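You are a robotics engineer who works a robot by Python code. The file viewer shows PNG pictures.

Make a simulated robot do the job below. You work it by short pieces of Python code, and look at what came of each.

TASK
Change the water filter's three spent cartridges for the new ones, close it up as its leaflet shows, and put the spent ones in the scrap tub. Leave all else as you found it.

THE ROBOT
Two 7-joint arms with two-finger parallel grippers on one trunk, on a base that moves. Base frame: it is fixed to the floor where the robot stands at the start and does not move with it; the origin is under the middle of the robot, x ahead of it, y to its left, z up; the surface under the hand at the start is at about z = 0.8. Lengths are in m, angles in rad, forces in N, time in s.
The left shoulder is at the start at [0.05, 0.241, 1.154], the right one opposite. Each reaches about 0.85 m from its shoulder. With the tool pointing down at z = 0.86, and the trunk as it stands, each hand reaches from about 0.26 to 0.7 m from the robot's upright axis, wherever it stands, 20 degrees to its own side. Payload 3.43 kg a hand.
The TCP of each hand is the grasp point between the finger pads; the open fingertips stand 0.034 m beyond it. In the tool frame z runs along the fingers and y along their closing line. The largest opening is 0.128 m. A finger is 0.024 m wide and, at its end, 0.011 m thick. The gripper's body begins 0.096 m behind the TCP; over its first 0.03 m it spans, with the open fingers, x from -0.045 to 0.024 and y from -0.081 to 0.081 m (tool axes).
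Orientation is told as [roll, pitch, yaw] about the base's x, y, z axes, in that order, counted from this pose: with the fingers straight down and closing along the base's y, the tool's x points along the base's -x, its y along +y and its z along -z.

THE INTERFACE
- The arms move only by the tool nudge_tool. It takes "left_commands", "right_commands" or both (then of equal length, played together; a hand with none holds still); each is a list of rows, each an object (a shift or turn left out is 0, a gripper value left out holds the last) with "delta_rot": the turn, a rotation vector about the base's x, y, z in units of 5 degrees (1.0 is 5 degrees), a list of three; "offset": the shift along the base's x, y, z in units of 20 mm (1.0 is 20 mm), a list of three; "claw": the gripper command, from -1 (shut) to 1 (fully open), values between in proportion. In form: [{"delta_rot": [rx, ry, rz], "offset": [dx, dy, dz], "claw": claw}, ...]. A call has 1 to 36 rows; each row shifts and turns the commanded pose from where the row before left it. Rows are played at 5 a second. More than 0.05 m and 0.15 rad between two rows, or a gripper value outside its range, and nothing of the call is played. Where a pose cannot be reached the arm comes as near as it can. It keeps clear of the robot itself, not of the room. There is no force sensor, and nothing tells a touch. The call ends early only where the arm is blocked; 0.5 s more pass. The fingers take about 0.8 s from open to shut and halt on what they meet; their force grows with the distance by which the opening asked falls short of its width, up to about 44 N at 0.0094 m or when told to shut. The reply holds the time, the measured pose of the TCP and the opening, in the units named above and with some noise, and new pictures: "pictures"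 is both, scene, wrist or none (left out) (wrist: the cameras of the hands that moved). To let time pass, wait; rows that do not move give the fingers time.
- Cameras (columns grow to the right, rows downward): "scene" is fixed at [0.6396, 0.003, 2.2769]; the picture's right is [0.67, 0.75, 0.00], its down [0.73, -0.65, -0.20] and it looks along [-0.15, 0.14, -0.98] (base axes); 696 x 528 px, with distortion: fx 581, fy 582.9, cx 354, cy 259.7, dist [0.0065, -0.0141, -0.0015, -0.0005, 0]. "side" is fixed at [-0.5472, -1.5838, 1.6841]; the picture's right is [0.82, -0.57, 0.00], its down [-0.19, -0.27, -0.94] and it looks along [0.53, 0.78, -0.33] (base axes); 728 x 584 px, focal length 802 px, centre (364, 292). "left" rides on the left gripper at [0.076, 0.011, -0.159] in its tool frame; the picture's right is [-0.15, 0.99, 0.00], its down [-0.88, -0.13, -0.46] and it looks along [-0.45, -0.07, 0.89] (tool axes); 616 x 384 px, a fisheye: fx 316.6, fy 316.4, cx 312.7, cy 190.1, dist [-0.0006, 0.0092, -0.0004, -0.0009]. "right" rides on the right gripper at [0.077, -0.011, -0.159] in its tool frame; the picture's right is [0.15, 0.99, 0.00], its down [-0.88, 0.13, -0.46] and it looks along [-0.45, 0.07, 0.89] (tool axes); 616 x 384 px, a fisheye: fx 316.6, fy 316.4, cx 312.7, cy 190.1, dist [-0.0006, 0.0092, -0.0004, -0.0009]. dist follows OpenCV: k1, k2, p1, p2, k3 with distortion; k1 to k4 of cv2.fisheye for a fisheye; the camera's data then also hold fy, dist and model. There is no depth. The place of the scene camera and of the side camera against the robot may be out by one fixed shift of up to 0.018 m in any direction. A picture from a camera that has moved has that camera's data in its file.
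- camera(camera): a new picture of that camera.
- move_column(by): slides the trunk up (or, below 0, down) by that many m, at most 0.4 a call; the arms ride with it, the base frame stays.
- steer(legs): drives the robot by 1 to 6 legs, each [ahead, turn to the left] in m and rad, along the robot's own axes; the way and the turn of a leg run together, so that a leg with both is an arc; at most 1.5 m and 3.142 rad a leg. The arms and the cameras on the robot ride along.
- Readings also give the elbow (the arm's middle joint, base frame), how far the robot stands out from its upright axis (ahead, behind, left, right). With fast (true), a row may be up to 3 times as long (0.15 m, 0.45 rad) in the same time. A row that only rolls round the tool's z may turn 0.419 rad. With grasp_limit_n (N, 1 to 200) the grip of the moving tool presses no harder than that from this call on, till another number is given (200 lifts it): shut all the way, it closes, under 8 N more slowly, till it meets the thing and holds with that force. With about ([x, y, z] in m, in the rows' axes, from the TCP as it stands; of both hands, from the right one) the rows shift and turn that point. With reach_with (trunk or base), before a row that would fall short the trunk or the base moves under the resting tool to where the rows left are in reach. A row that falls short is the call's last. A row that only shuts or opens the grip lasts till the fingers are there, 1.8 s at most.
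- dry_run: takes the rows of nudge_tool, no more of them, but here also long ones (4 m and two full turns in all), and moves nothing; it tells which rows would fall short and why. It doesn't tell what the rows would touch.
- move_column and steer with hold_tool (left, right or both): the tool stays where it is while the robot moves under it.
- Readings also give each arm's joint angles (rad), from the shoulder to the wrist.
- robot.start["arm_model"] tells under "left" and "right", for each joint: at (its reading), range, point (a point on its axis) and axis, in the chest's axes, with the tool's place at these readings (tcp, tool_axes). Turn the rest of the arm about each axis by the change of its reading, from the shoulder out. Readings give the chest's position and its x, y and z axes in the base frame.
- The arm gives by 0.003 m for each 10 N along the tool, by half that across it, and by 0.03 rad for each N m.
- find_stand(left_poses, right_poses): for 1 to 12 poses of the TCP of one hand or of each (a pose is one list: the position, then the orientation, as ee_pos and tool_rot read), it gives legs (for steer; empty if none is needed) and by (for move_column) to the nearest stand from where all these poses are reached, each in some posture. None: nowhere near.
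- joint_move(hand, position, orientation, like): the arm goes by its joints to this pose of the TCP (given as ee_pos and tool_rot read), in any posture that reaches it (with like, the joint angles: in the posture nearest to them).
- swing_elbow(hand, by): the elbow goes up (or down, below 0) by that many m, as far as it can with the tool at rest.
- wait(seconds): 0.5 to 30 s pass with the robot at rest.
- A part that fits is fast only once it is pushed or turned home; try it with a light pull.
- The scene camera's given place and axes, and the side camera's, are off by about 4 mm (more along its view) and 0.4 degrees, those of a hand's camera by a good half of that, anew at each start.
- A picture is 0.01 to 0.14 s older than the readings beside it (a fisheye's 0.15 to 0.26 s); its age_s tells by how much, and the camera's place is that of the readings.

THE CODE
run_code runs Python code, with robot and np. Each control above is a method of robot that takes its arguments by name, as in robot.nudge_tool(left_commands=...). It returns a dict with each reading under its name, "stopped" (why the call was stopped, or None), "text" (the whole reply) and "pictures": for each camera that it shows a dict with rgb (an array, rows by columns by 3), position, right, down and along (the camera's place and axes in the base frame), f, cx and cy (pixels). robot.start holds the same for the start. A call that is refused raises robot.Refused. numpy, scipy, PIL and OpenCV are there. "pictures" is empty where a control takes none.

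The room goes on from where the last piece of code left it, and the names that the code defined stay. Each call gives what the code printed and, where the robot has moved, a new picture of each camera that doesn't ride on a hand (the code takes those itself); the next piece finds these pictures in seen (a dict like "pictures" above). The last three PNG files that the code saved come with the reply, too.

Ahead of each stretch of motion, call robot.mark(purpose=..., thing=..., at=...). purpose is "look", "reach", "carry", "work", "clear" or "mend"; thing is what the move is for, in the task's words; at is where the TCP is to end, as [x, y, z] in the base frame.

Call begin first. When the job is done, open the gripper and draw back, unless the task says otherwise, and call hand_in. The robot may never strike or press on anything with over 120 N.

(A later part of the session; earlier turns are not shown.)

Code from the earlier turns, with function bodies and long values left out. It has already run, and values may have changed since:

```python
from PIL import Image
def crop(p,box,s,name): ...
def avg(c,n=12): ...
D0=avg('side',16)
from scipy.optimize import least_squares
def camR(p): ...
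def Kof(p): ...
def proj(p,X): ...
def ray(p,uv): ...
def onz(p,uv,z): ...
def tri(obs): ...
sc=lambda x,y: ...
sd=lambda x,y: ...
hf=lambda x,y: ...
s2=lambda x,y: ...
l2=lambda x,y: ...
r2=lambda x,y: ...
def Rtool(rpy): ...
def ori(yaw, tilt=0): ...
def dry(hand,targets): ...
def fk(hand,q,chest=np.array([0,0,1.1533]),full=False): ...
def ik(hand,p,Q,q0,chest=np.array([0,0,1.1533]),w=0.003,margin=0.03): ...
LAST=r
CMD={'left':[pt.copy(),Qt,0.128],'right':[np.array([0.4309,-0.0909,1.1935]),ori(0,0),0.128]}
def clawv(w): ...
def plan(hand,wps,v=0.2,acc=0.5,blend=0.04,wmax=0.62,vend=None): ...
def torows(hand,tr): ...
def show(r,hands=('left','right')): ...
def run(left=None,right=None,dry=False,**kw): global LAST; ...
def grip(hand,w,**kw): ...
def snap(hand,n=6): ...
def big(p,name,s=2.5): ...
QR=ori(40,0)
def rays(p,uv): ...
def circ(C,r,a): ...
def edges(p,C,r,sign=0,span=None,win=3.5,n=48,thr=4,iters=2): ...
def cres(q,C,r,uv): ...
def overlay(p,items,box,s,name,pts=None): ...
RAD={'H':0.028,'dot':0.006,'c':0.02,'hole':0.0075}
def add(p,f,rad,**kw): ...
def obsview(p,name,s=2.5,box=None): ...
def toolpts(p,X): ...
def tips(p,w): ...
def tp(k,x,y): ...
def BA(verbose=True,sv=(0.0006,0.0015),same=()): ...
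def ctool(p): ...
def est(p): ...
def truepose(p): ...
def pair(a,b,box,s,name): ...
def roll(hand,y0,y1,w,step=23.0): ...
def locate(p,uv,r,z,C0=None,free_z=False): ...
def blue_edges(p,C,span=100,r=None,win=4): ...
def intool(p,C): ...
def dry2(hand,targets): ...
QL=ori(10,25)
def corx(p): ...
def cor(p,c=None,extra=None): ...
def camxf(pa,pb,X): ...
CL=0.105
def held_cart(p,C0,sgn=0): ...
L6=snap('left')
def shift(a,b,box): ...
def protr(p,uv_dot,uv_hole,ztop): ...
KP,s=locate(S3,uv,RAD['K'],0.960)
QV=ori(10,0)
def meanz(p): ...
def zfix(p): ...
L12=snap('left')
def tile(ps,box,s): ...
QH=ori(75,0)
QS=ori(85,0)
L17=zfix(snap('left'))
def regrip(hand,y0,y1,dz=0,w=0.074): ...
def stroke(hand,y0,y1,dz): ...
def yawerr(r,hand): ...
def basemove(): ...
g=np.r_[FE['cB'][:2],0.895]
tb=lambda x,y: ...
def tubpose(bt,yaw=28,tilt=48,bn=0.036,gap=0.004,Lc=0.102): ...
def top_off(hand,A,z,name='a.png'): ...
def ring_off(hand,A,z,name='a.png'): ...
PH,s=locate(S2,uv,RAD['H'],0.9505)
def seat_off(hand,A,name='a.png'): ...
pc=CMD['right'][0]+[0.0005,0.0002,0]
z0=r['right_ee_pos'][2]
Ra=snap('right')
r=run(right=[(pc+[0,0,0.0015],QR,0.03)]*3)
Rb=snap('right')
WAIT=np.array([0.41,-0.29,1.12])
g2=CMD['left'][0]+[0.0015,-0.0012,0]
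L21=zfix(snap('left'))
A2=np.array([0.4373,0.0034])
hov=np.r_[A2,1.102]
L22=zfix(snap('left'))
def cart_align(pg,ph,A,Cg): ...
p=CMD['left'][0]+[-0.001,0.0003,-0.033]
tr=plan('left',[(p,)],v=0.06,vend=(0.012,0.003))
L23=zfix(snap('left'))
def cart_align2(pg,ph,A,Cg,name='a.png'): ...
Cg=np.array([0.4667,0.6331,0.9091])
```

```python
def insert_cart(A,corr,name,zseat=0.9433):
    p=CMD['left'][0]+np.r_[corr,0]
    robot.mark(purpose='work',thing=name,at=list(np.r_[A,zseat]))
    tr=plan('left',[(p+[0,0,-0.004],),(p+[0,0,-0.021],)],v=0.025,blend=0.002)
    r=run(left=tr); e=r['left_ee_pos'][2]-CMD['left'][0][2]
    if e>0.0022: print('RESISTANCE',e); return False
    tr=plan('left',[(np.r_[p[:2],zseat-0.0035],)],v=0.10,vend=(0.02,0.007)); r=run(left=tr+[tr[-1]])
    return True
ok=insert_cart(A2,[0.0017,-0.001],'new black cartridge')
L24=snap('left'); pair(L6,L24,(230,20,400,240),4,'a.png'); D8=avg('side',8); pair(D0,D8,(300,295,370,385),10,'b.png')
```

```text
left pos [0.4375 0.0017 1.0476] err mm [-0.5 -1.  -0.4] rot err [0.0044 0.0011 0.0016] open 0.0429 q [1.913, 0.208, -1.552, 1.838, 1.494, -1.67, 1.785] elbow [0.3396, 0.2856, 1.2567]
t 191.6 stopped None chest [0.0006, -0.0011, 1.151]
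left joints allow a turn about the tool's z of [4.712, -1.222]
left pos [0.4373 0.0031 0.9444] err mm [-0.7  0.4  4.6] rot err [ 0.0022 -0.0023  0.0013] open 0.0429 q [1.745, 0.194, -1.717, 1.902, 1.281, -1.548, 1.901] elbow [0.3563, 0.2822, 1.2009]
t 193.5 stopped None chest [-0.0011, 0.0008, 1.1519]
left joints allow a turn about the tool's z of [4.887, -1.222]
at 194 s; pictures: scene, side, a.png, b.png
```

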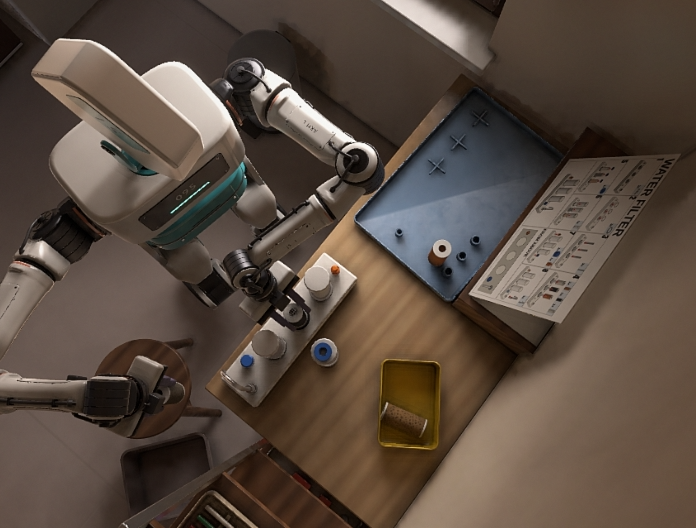

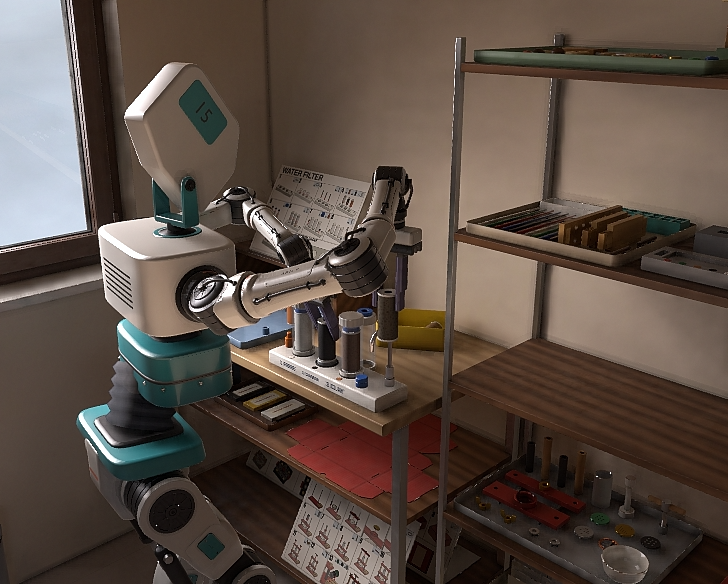

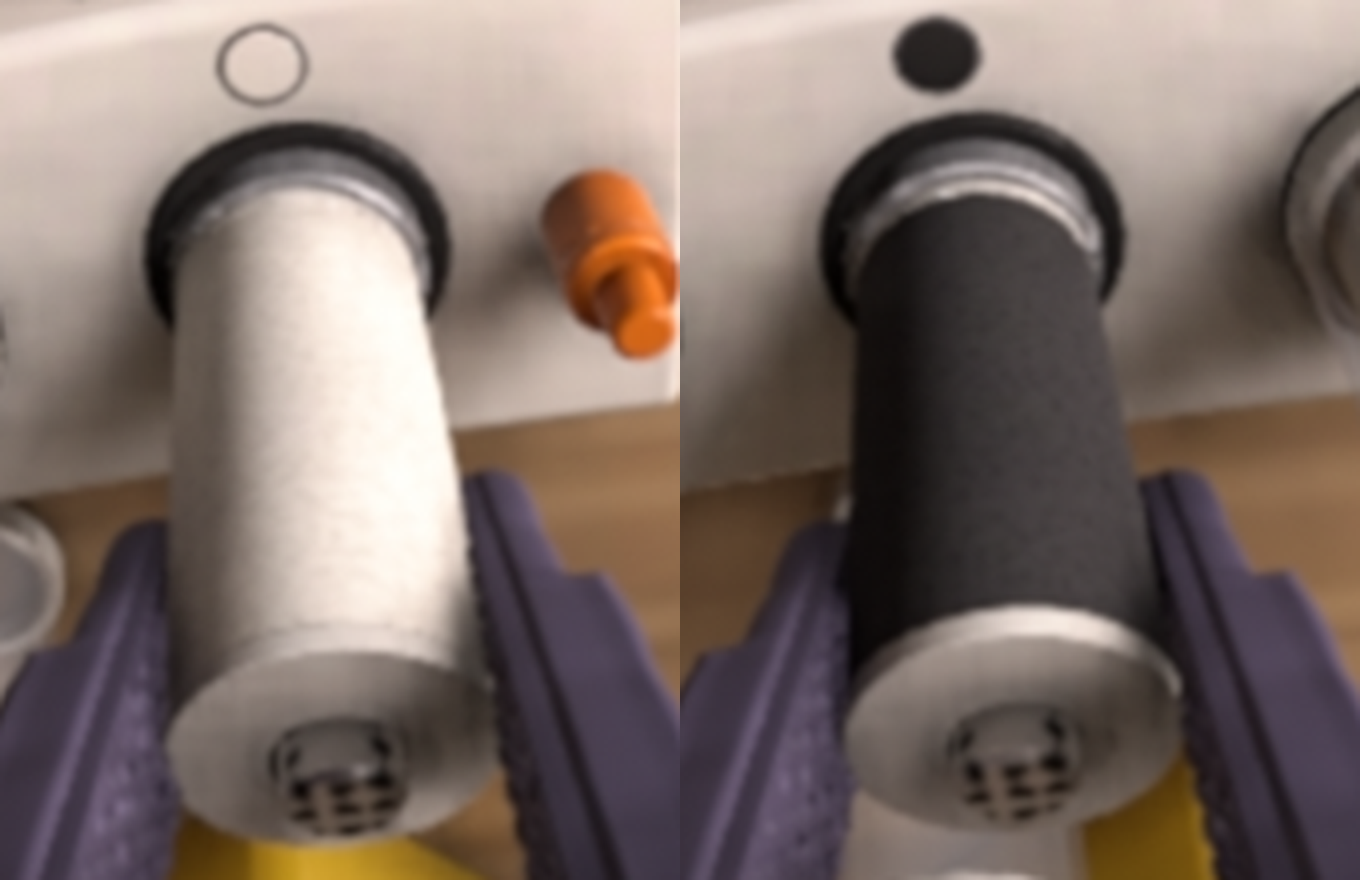

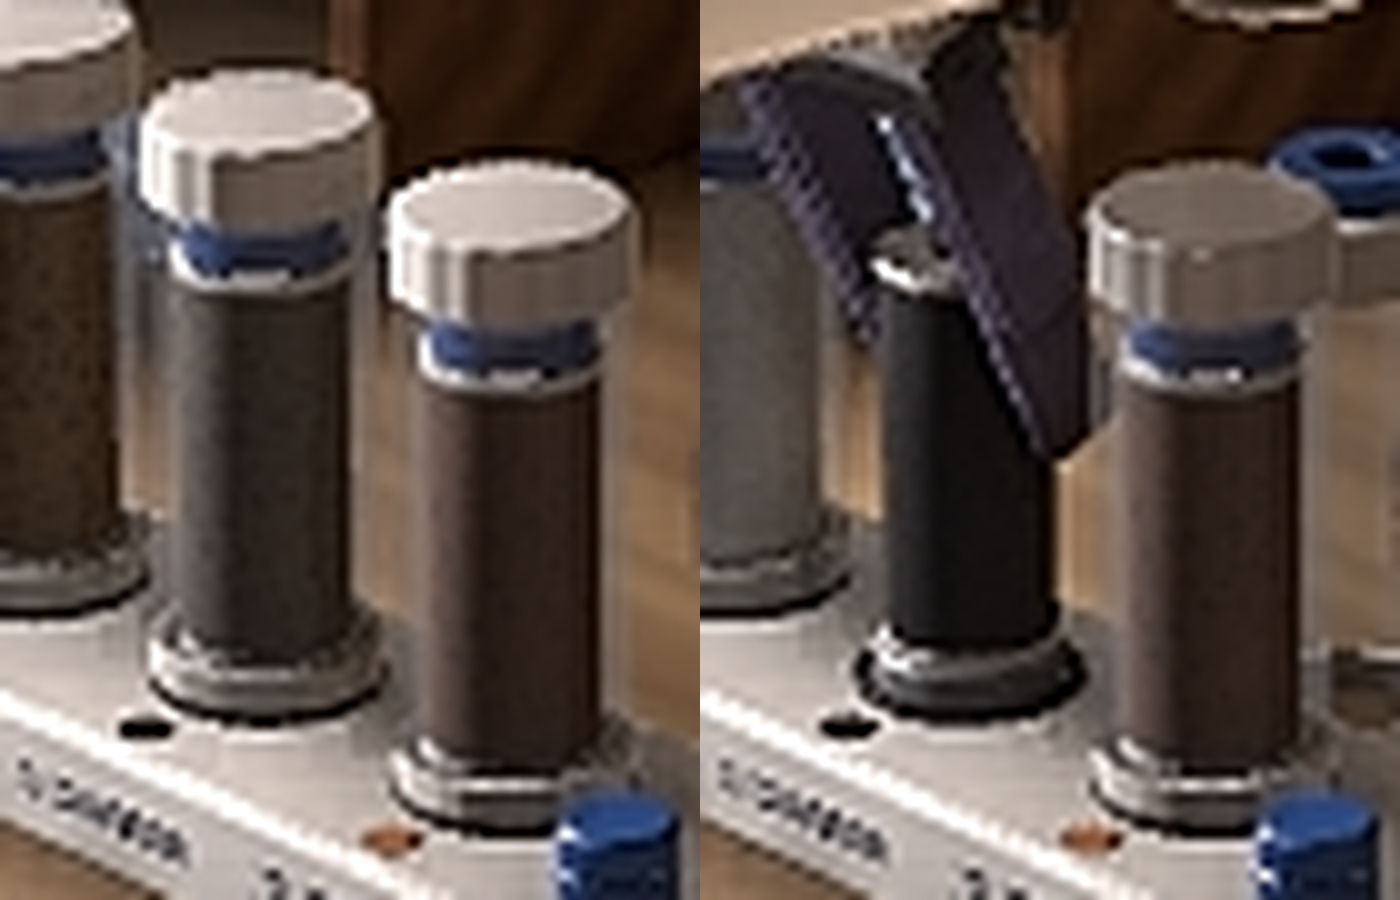

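```python
def fetch_ring(A,n,via):
    q=CMD['left'][0].copy(); pz=np.r_[q[:2],0.943]
    robot.mark(purpose='clear',thing=['','new white cartridge','new black cartridge','new orange cartridge'][n],at=list(np.r_[A,1.0]))
    run(left=[(pz,QL,0.03),(pz,QL,0.060),(pz,QL,0.060)])
    robot.mark(purpose='reach',thing=f'blue cap {n}',at=list(np.r_[KP[:2],0.9875]))
    tr=plan('left',[(pz+[-0.012,-0.002,0.075],ori(10,20)),(np.r_[via,1.06],ori(10,8)),(np.r_[KP[:2],1.04],QV,0.056),(np.r_[KP[:2],0.9875],QV,0.056)],v=0.18,blend=[0.03,0.03,0.022],vend=(0.025,0.005))
    run(left=tr+[tr[-1]])
    return ring_off('left',KP[:2],0.9597,'b.png')
S3=avg('scene',6); S3['hand']='scene'
uv=blue_edges(S3,np.r_[PH[:2],0.96],span=120,win=3); KP,s=locate(S3,uv,RAD['K'],0.960); print(KP,s)
L25,o=fetch_ring(A2,2,[0.48,0.0])
```

```text
[ 0.5501 -0.0055  0.96  ] 0.12042455829664651
left pos [0.437  0.0029 0.9418] err mm [-1.   0.2 -1.2] rot err [ 0.0022 -0.0023  0.0013] open 0.0602 q [1.745, 0.194, -1.719, 1.906, 1.279, -1.548, 1.904] elbow [0.355, 0.2814, 1.2065]
t 194.6 stopped None chest [0.0007, -0.0006, 1.1512]
left joints allow a turn about the tool's z of [4.887, -1.222]
left pos [ 0.5501 -0.0047  0.9862] err mm [ 0.   0.8 -1.3] rot err [0.0003 0.0041 0.0015] open 0.0559 q [1.695, 0.007, -1.546, 0.939, 1.658, -1.669, 1.115] elbow [0.3562, 0.2222, 1.192]
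t 196.9 stopped None chest [0.0012, 0.0001, 1.1541]
left joints allow a turn about the tool's z of [4.014, -1.92]
ring [ 0.5483 -0.004   0.9597] 0.26 tcp [ 0.5495 -0.0045  0.9861] world off [-1.1657  0.4753] tool [ 1.0514  0.626  26.4229]
at 197 s; pictures: scene, side, b.png
```

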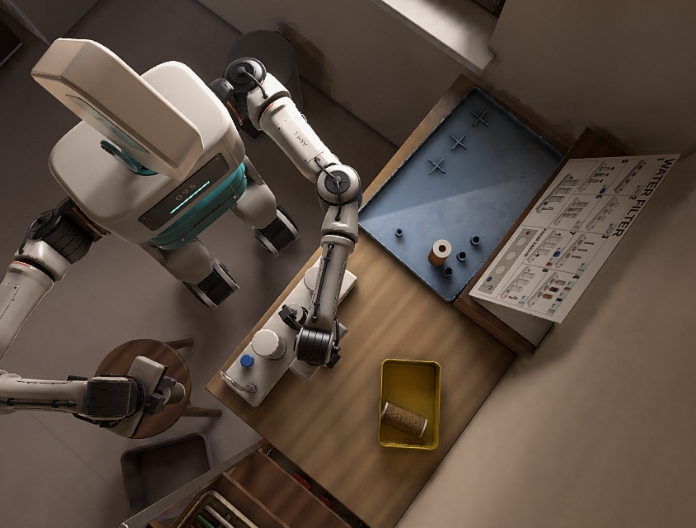

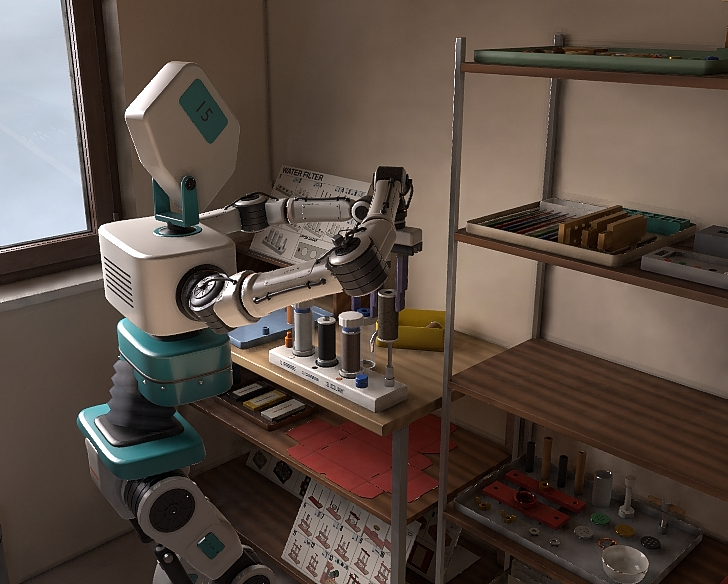

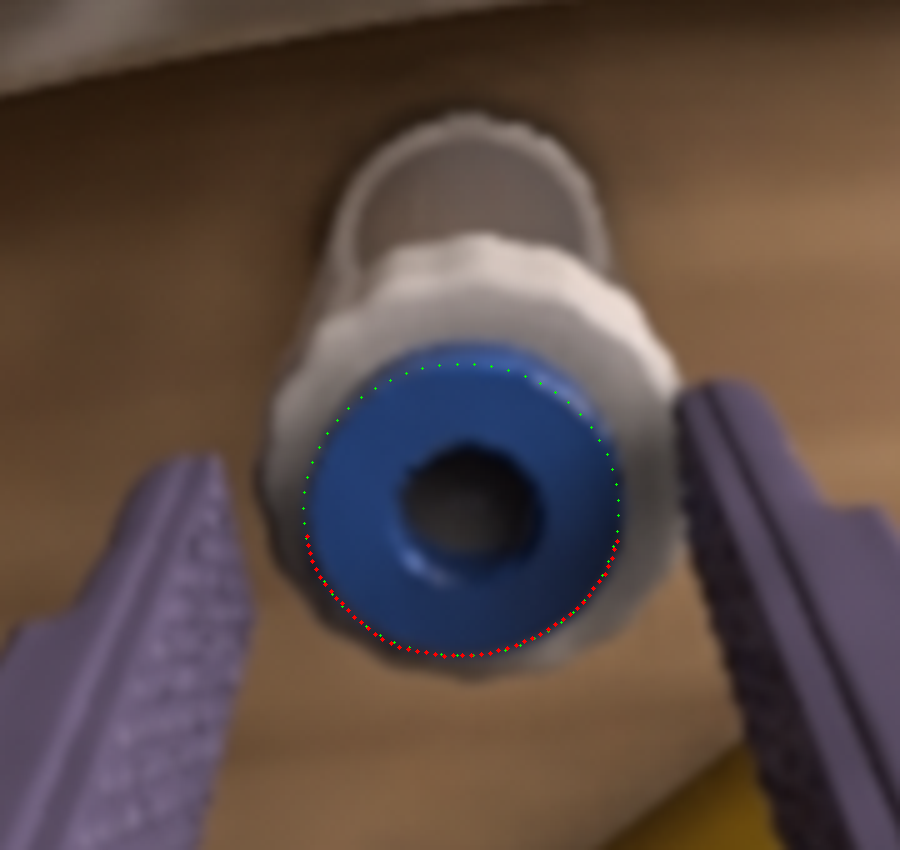

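```python
def carry_ring(A,n,corr,via=None):
    pk=CMD['left'][0]+np.r_[corr,0]
    run(left=[(pk,QV,0.048),(pk,QV,0.025)]); pg=zfix(snap('left'))
    robot.mark(purpose='carry',thing=f'blue cap {n}',at=list(np.r_[A,0.994]))
    w=[(pk+[0,0,0.05],)]+([(np.r_[via,1.05],)] if via is not None else [])+[(np.r_[A,1.045],),(np.r_[A,1.010],)]
    tr=plan('left',w,v=0.16,blend=0.022,vend=(0.015,0.003)); run(left=tr+[tr[-1]])
    ph=zfix(snap('left')); zr=meanz(ph)-(meanz(pg)-0.9597)
    uv=blue_edges(ph,np.r_[A,zr],span=70); C,s=locate(ph,uv,0.0193,zr); print('ring',C,round(s,2))
    uo=edges(ph,np.r_[A,0.8407],RAD['O'],sign=-1,span=-90); O,s=locate(ph,uo,RAD['O'],0.8407,np.r_[A,0.8407]); print('seat',O,round(s,2),'offset mm',(O-C)[:2]*1000)
    overlay(ph,[(C,0.0193),(np.r_[O[:2],0.9637],0.008),(np.r_[O[:2],0.957],RAD['c']),(C,0.0095)],(260,70,365,200),8,'a.png',np.vstack([uv,uo]))
    return pg,ph,C,O
A2=np.array([0.4378,0.0028])
L26,L27,C,O=carry_ring(A2,2,[-0.0008,0.0004])
```

```text
left pos [ 0.5481 -0.0047  0.9863] err mm [-1.2  0.4 -1.2] rot err [0.0003 0.0041 0.0015] open 0.0378 q [1.695, 0.01, -1.545, 0.949, 1.656, -1.669, 1.122] elbow [0.3591, 0.2254, 1.1931]
t 198.1 stopped None chest [0.0011, 0.0002, 1.1541]
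left joints allow a turn about the tool's z of [4.014, -1.92]
left pos [0.4369 0.0022 1.0084] err mm [-0.9 -0.6 -1.6] rot err [0.0003 0.0041 0.0015] open 0.0378 q [1.758, 0.215, -1.503, 1.543, 1.754, -1.684, 1.522] elbow [0.3514, 0.2905, 1.2109]
t 200.3 stopped None chest [-0.0, -0.0011, 1.1508]
left joints allow a turn about the tool's z of [4.538, -1.92]
ring [0.4367 0.0017 0.9828] 0.24
seat [0.4371 0.0022 0.8407] 0.19 offset mm [0.4107 0.4541]
at 200 s; pictures: scene, side, a.png
```

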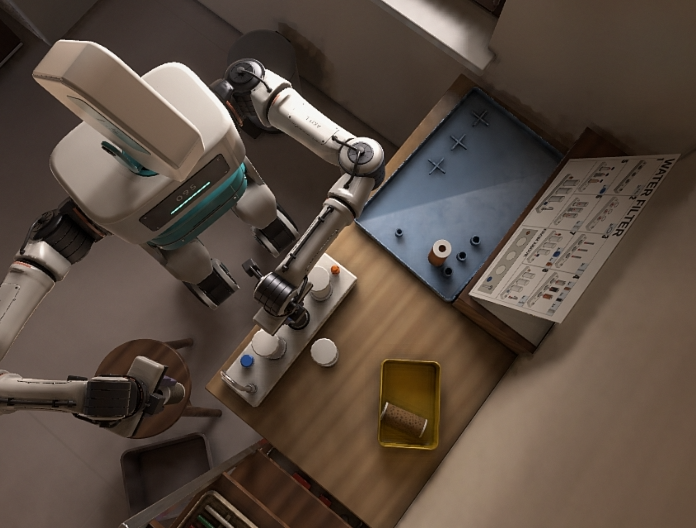

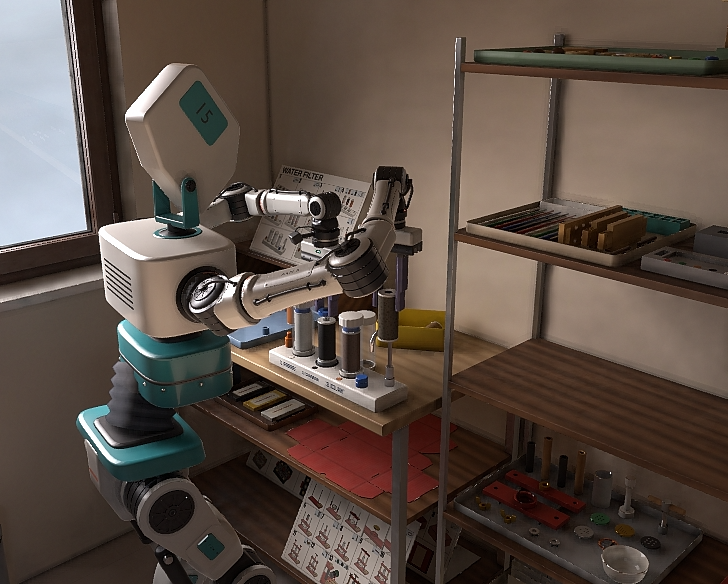

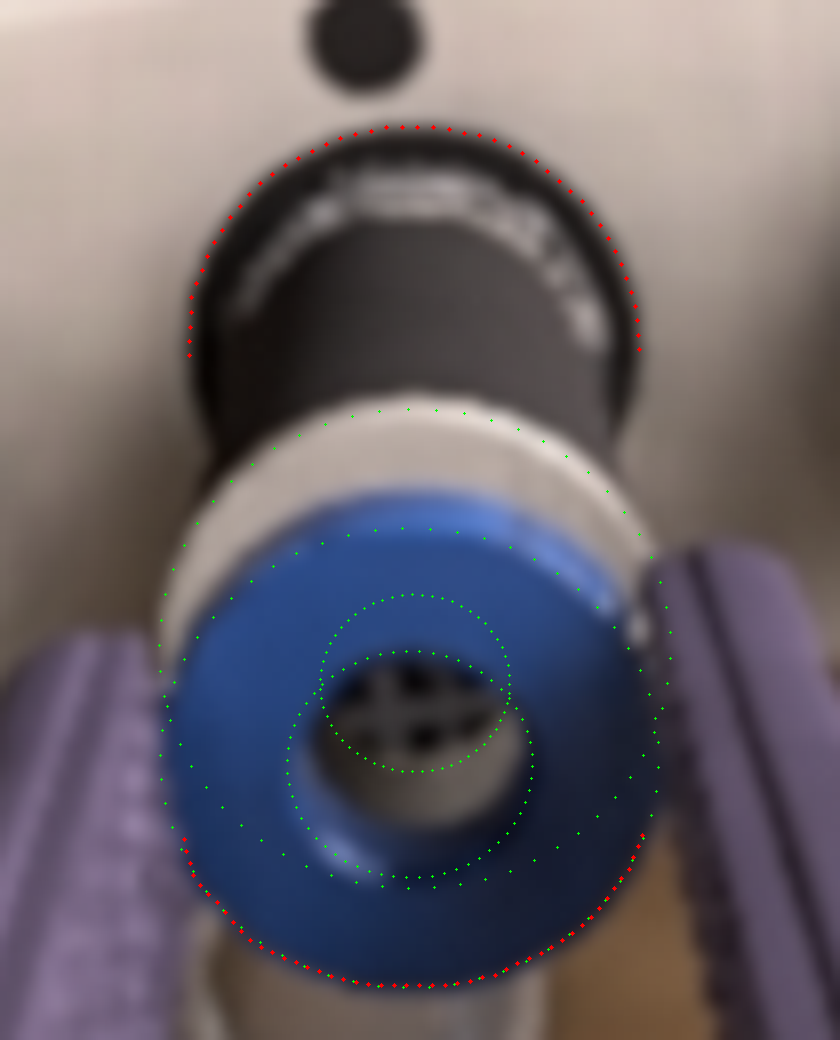

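```python
def seat_ring(A,n,corr,zr):
    q=CMD['left'][0]+np.r_[corr,0]; zs=q[2]-(zr-0.966)
    robot.mark(purpose='work',thing=f'blue cap {n}',at=list(np.r_[A,zs]))
    tr=plan('left',[(np.r_[q[:2],zs-0.003],)],v=0.025); z0=LAST['left_ee_pos'][2]
    r=run(left=tr+[tr[-1]]); drop=z0-r['left_ee_pos'][2]; print('drop',drop,'expected',zr-0.966)
    ps=snap('left'); pair(L12,ps,(260,100,365,205),6.5,'b.png')
    return abs(drop-(zr-0.966))<0.0028,zs
def fetch_housing(A,n,zs,QH,via):
    pz=np.r_[CMD['left'][0][:2],zs]
    robot.mark(purpose='clear',thing=f'blue cap {n}',at=list(np.r_[A,1.04]))
    run(left=[(pz,QV,0.025),(pz+[0,0,0.0005],QV,0.058),(pz+[0,0,0.0005],QV,0.058)])
    robot.mark(purpose='reach',thing=f'housing {n}',at=list(np.r_[PH[:2],0.947]))
    tr=plan('left',[(pz+[0,0,0.055],ori(16,0)),(np.r_[via,1.055],ori(48,0),0.076),(np.r_[PH[:2],1.03],QH),(np.r_[PH[:2],0.947],QH)],v=0.17,wmax=0.7,blend=[0.02,0.025,0.025],vend=(0.025,0.005))
    run(left=tr+[tr[-1]])
    return top_off('left',PH[:2],0.9505)
ok,zs=seat_ring(A2,2,[0.0001,0.0003],0.9828)
if ok: L28,o=fetch_housing(A2,2,zs,QH,[0.505,0.0])
```

```text
left pos [0.4367 0.003  0.9929] err mm [-1.2 -0.1  2.7] rot err [0.0005 0.0031 0.0015] open 0.0378 q [1.728, 0.22, -1.518, 1.557, 1.726, -1.662, 1.524] elbow [0.3549, 0.2894, 1.199]
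t 201.6 stopped None chest [-0.0007, 0.0003, 1.1501]
left joints allow a turn about the tool's z of [4.538, -1.92]
drop 0.015499999999999958 expected 0.016800000000000037
left pos [0.4367 0.003  0.9924] err mm [-1.2 -0.1 -1.3] rot err [0.0005 0.0031 0.0015] open 0.0578 q [1.728, 0.222, -1.518, 1.559, 1.726, -1.662, 1.527] elbow [0.3549, 0.2894, 1.199]
t 202.7 stopped None chest [-0.0011, -0.0002, 1.1505]
left joints allow a turn about the tool's z of [4.538, -1.92]
left pos [ 0.5472 -0.0015  0.947 ] err mm [-1.3  1.4  0. ] rot err [-0.0021  0.0037 -0.    ] open 0.0758 q [1.665, 0.035, -1.634, 0.995, 1.686, -1.573, 2.265] elbow [0.3598, 0.2312, 1.1806]
t 206.0 stopped None chest [0.0009, 0.0004, 1.1524]
left joints allow a turn about the tool's z of [5.236, -0.698]
top [ 0.547  -0.002   0.9505] 0.59 tcp [ 0.5466 -0.0016  0.946 ] world off [ 0.4353 -0.3469] tool [ 0.2255 -0.4937 -4.4983]
at 206 s; pictures: scene, side, b.png, a.png
```

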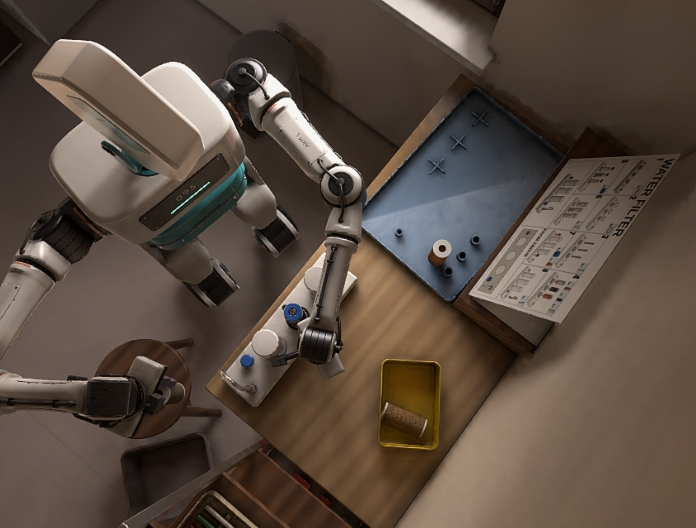

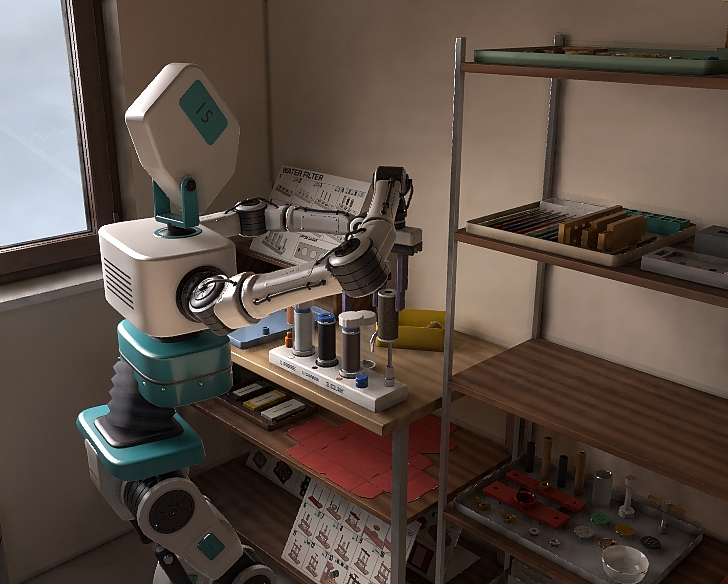

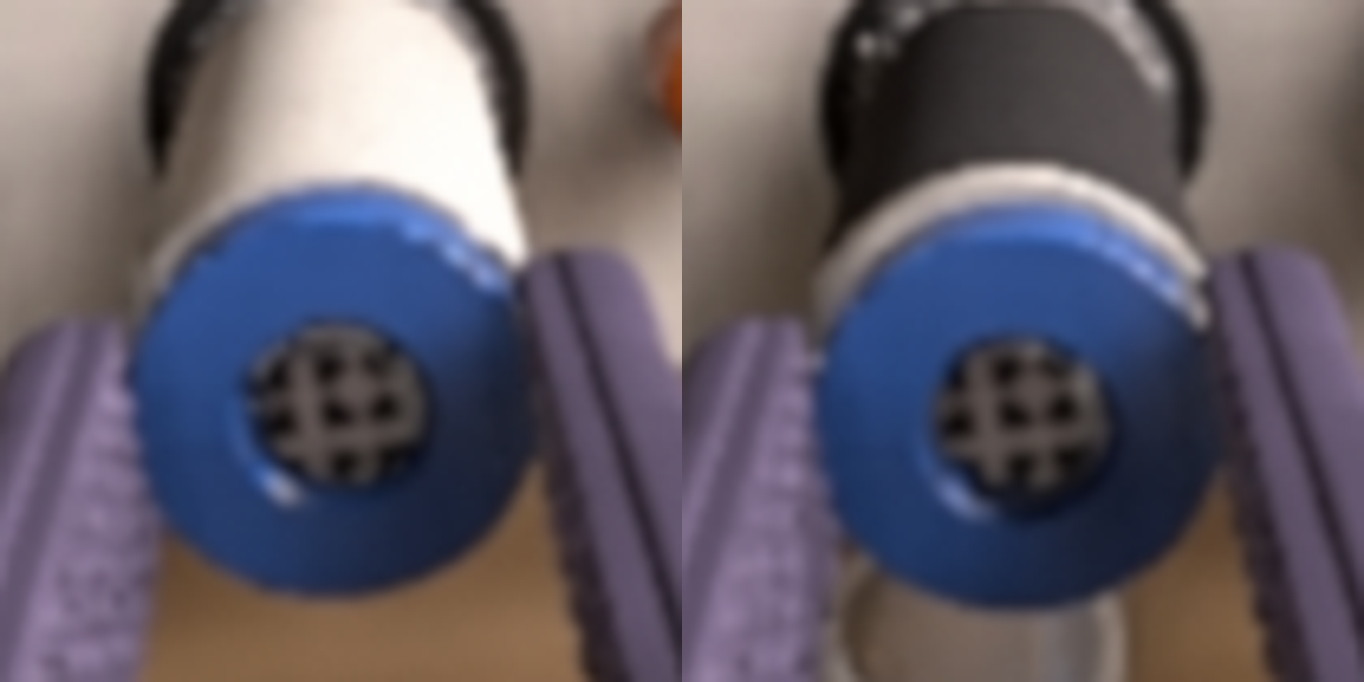

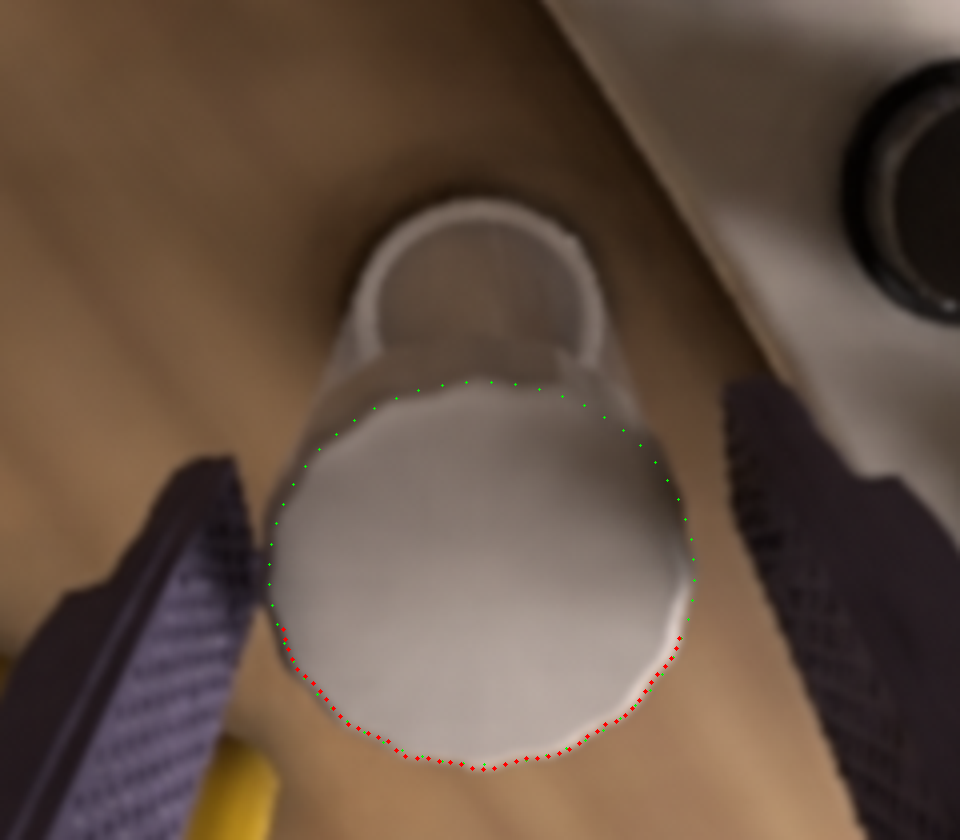

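```python
D8=avg('side',8); pair(D0,D8,(305,300,350,340),15,'b.png')
def carry_housing(A,n,corr,QH,QS,via):
    ph=CMD['left'][0]+np.r_[corr,0]
    run(left=[(ph,QH,0.066),(ph,QH,0.04)]); pg=zfix(snap('left'))
    robot.mark(purpose='carry',thing=f'housing {n}',at=list(np.r_[A,0.996]))
    tr=plan('left',[(np.r_[ph[:2],1.06],),(np.r_[via,1.155],QS),(np.r_[A,1.157],QS),(np.r_[A,1.126],QS)],v=0.18,blend=[0.04,0.025,0.018],vend=(0.018,0.003))
    run(left=tr+[tr[-1]]); pv=zfix(snap('left'))
    um=edges(pg,np.r_[PH[:2],0.802],0.0297,sign=1,span=-85,win=3,thr=1.5); M,s=locate(pg,um,0.0300,0.802,np.r_[PH[:2],0.802])
    M2=camxf(pg,pv,M); print('mouth',M,round(s,2),'now',M2,'tcp',truepose(pv)[0])
    uo=edges(pv,np.r_[A,0.8407],RAD['O'],sign=-1,span=-70); O,s=locate(pv,uo,RAD['O'],0.8407,np.r_[A,0.8407]); print('seat',O,round(s,2),'offset mm',(O-M2)[:2]*1000)
    a=overlay(pv,[(M2,0.03),(np.r_[O[:2],0.9637],0.008)],(250,60,375,240),5.5,None,uo); b=overlay(pg,[(M,0.03)],(250,60,375,240),5.5,None,um)
    Image.fromarray(np.hstack([b,a])).save('a.png'); return pg,pv,M2,O
L29,L30,M2,O=carry_housing(A2,2,[0.0005,-0.0002],QH,QS,[0.515,0.0])
```

```text
left pos [ 0.5478 -0.0022  0.9464] err mm [-1.2  0.9 -0.6] rot err [-0.0021  0.0037 -0.    ] open 0.0576 q [1.665, 0.03, -1.634, 0.984, 1.686, -1.574, 2.26] elbow [0.3601, 0.2318, 1.18]
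t 207.2 stopped None chest [0.001, 0.0005, 1.1524]
left joints allow a turn about the tool's z of [5.236, -0.698]
left pos [0.4374 0.0021 1.1245] err mm [-0.4 -0.7 -1.5] rot err [0.0003 0.004  0.0025] open 0.0576 q [2.115, 0.162, -1.641, 1.344, 2.094, -1.712, 2.684] elbow [0.3147, 0.2706, 1.3103]
t 209.9 stopped None chest [0.001, 0.0004, 1.1525]
left joints allow a turn about the tool's z of [5.76, -0.349]
mouth [0.5491 0.0002 0.802 ] 0.26 now [0.4374 0.0056 0.9802] tcp [0.4367 0.0023 1.1248]
seat [0.4362 0.0035 0.8407] 0.12 offset mm [-1.1979 -2.068 ]
at 210 s; pictures: scene, side, b.png, a.png
```

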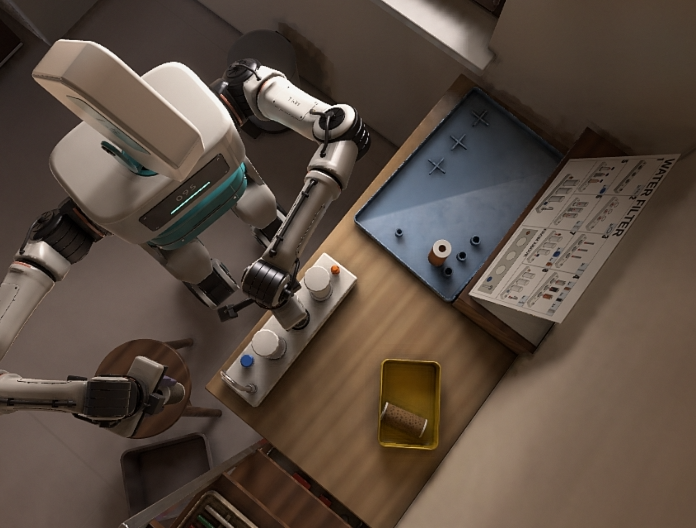

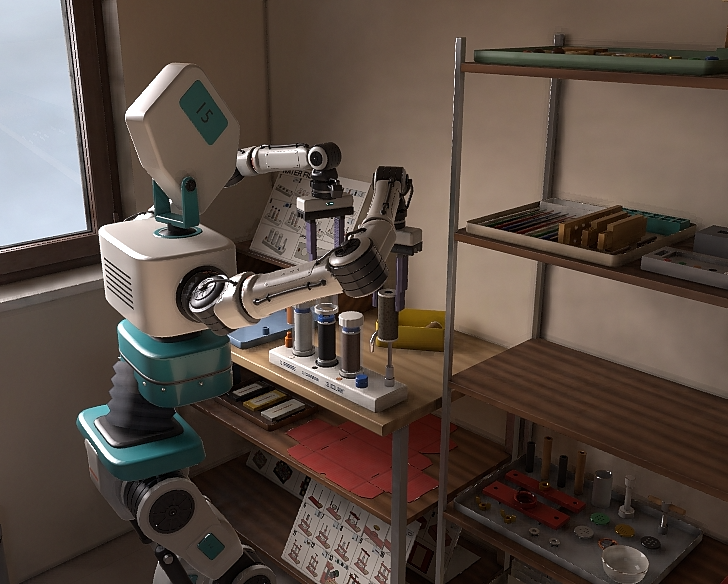

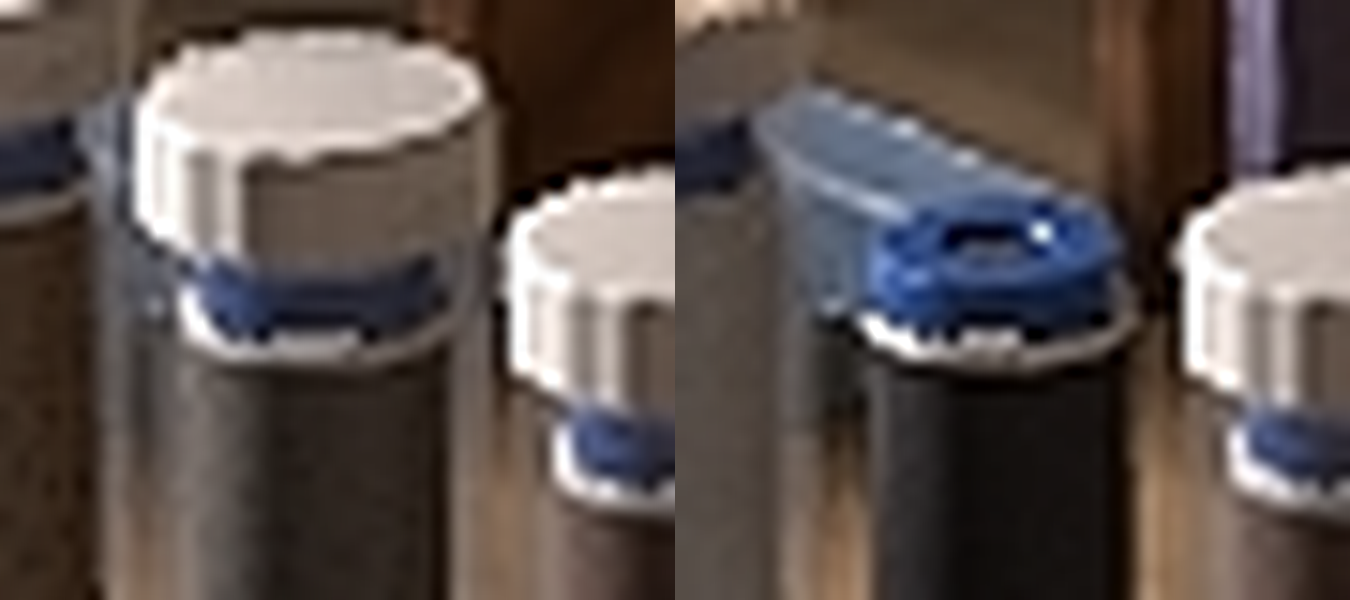

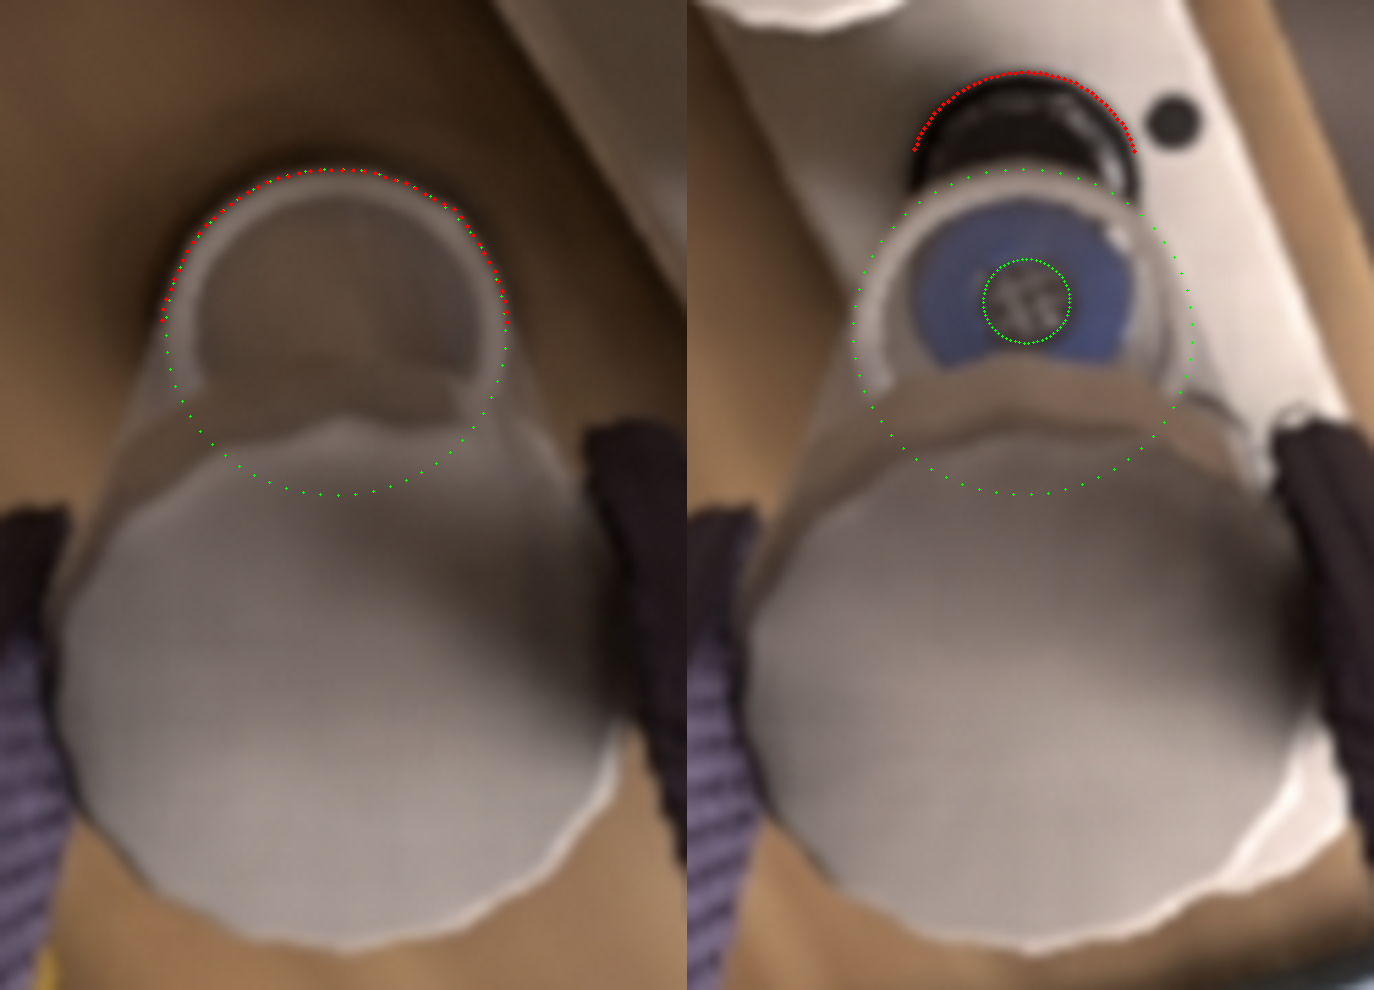

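```python
def lower_housing(A,n,corr,z=0.9935):
    q=CMD['left'][0]+np.r_[corr,0]
    robot.mark(purpose='carry',thing=f'housing {n}',at=list(np.r_[A,0.996]))
    tr=plan('left',[(q+[0,0,-0.008],),(np.r_[q[:2],z],)],v=0.11,blend=0.004,vend=(0.022,0.012))
    return run(left=tr+[tr[-1]])
r=lower_housing(A2,2,[-0.001,-0.0015])
L31=zfix(snap('left')); print(meanz(L31)); pair(L17,L31,(230,60,390,240),4.5,'a.png'); D9=avg('side',8); pair(D0,D9,(300,335,370,385),10,'b.png')
```

```text
left pos [0.4371 0.003  0.9963] err mm [0.3 1.7 2.8] rot err [0.0023 0.0028 0.0025] open 0.0576 q [1.946, 0.197, -1.784, 1.552, 1.946, -1.456, 2.777] elbow [0.3392, 0.2836, 1.2623]
t 212.2 stopped None chest [0.0007, 0.0008, 1.1528]
left joints allow a turn about the tool's z of [5.76, -0.698]
0.9959430693078869
at 212 s; pictures: scene, side, a.png, b.png
```

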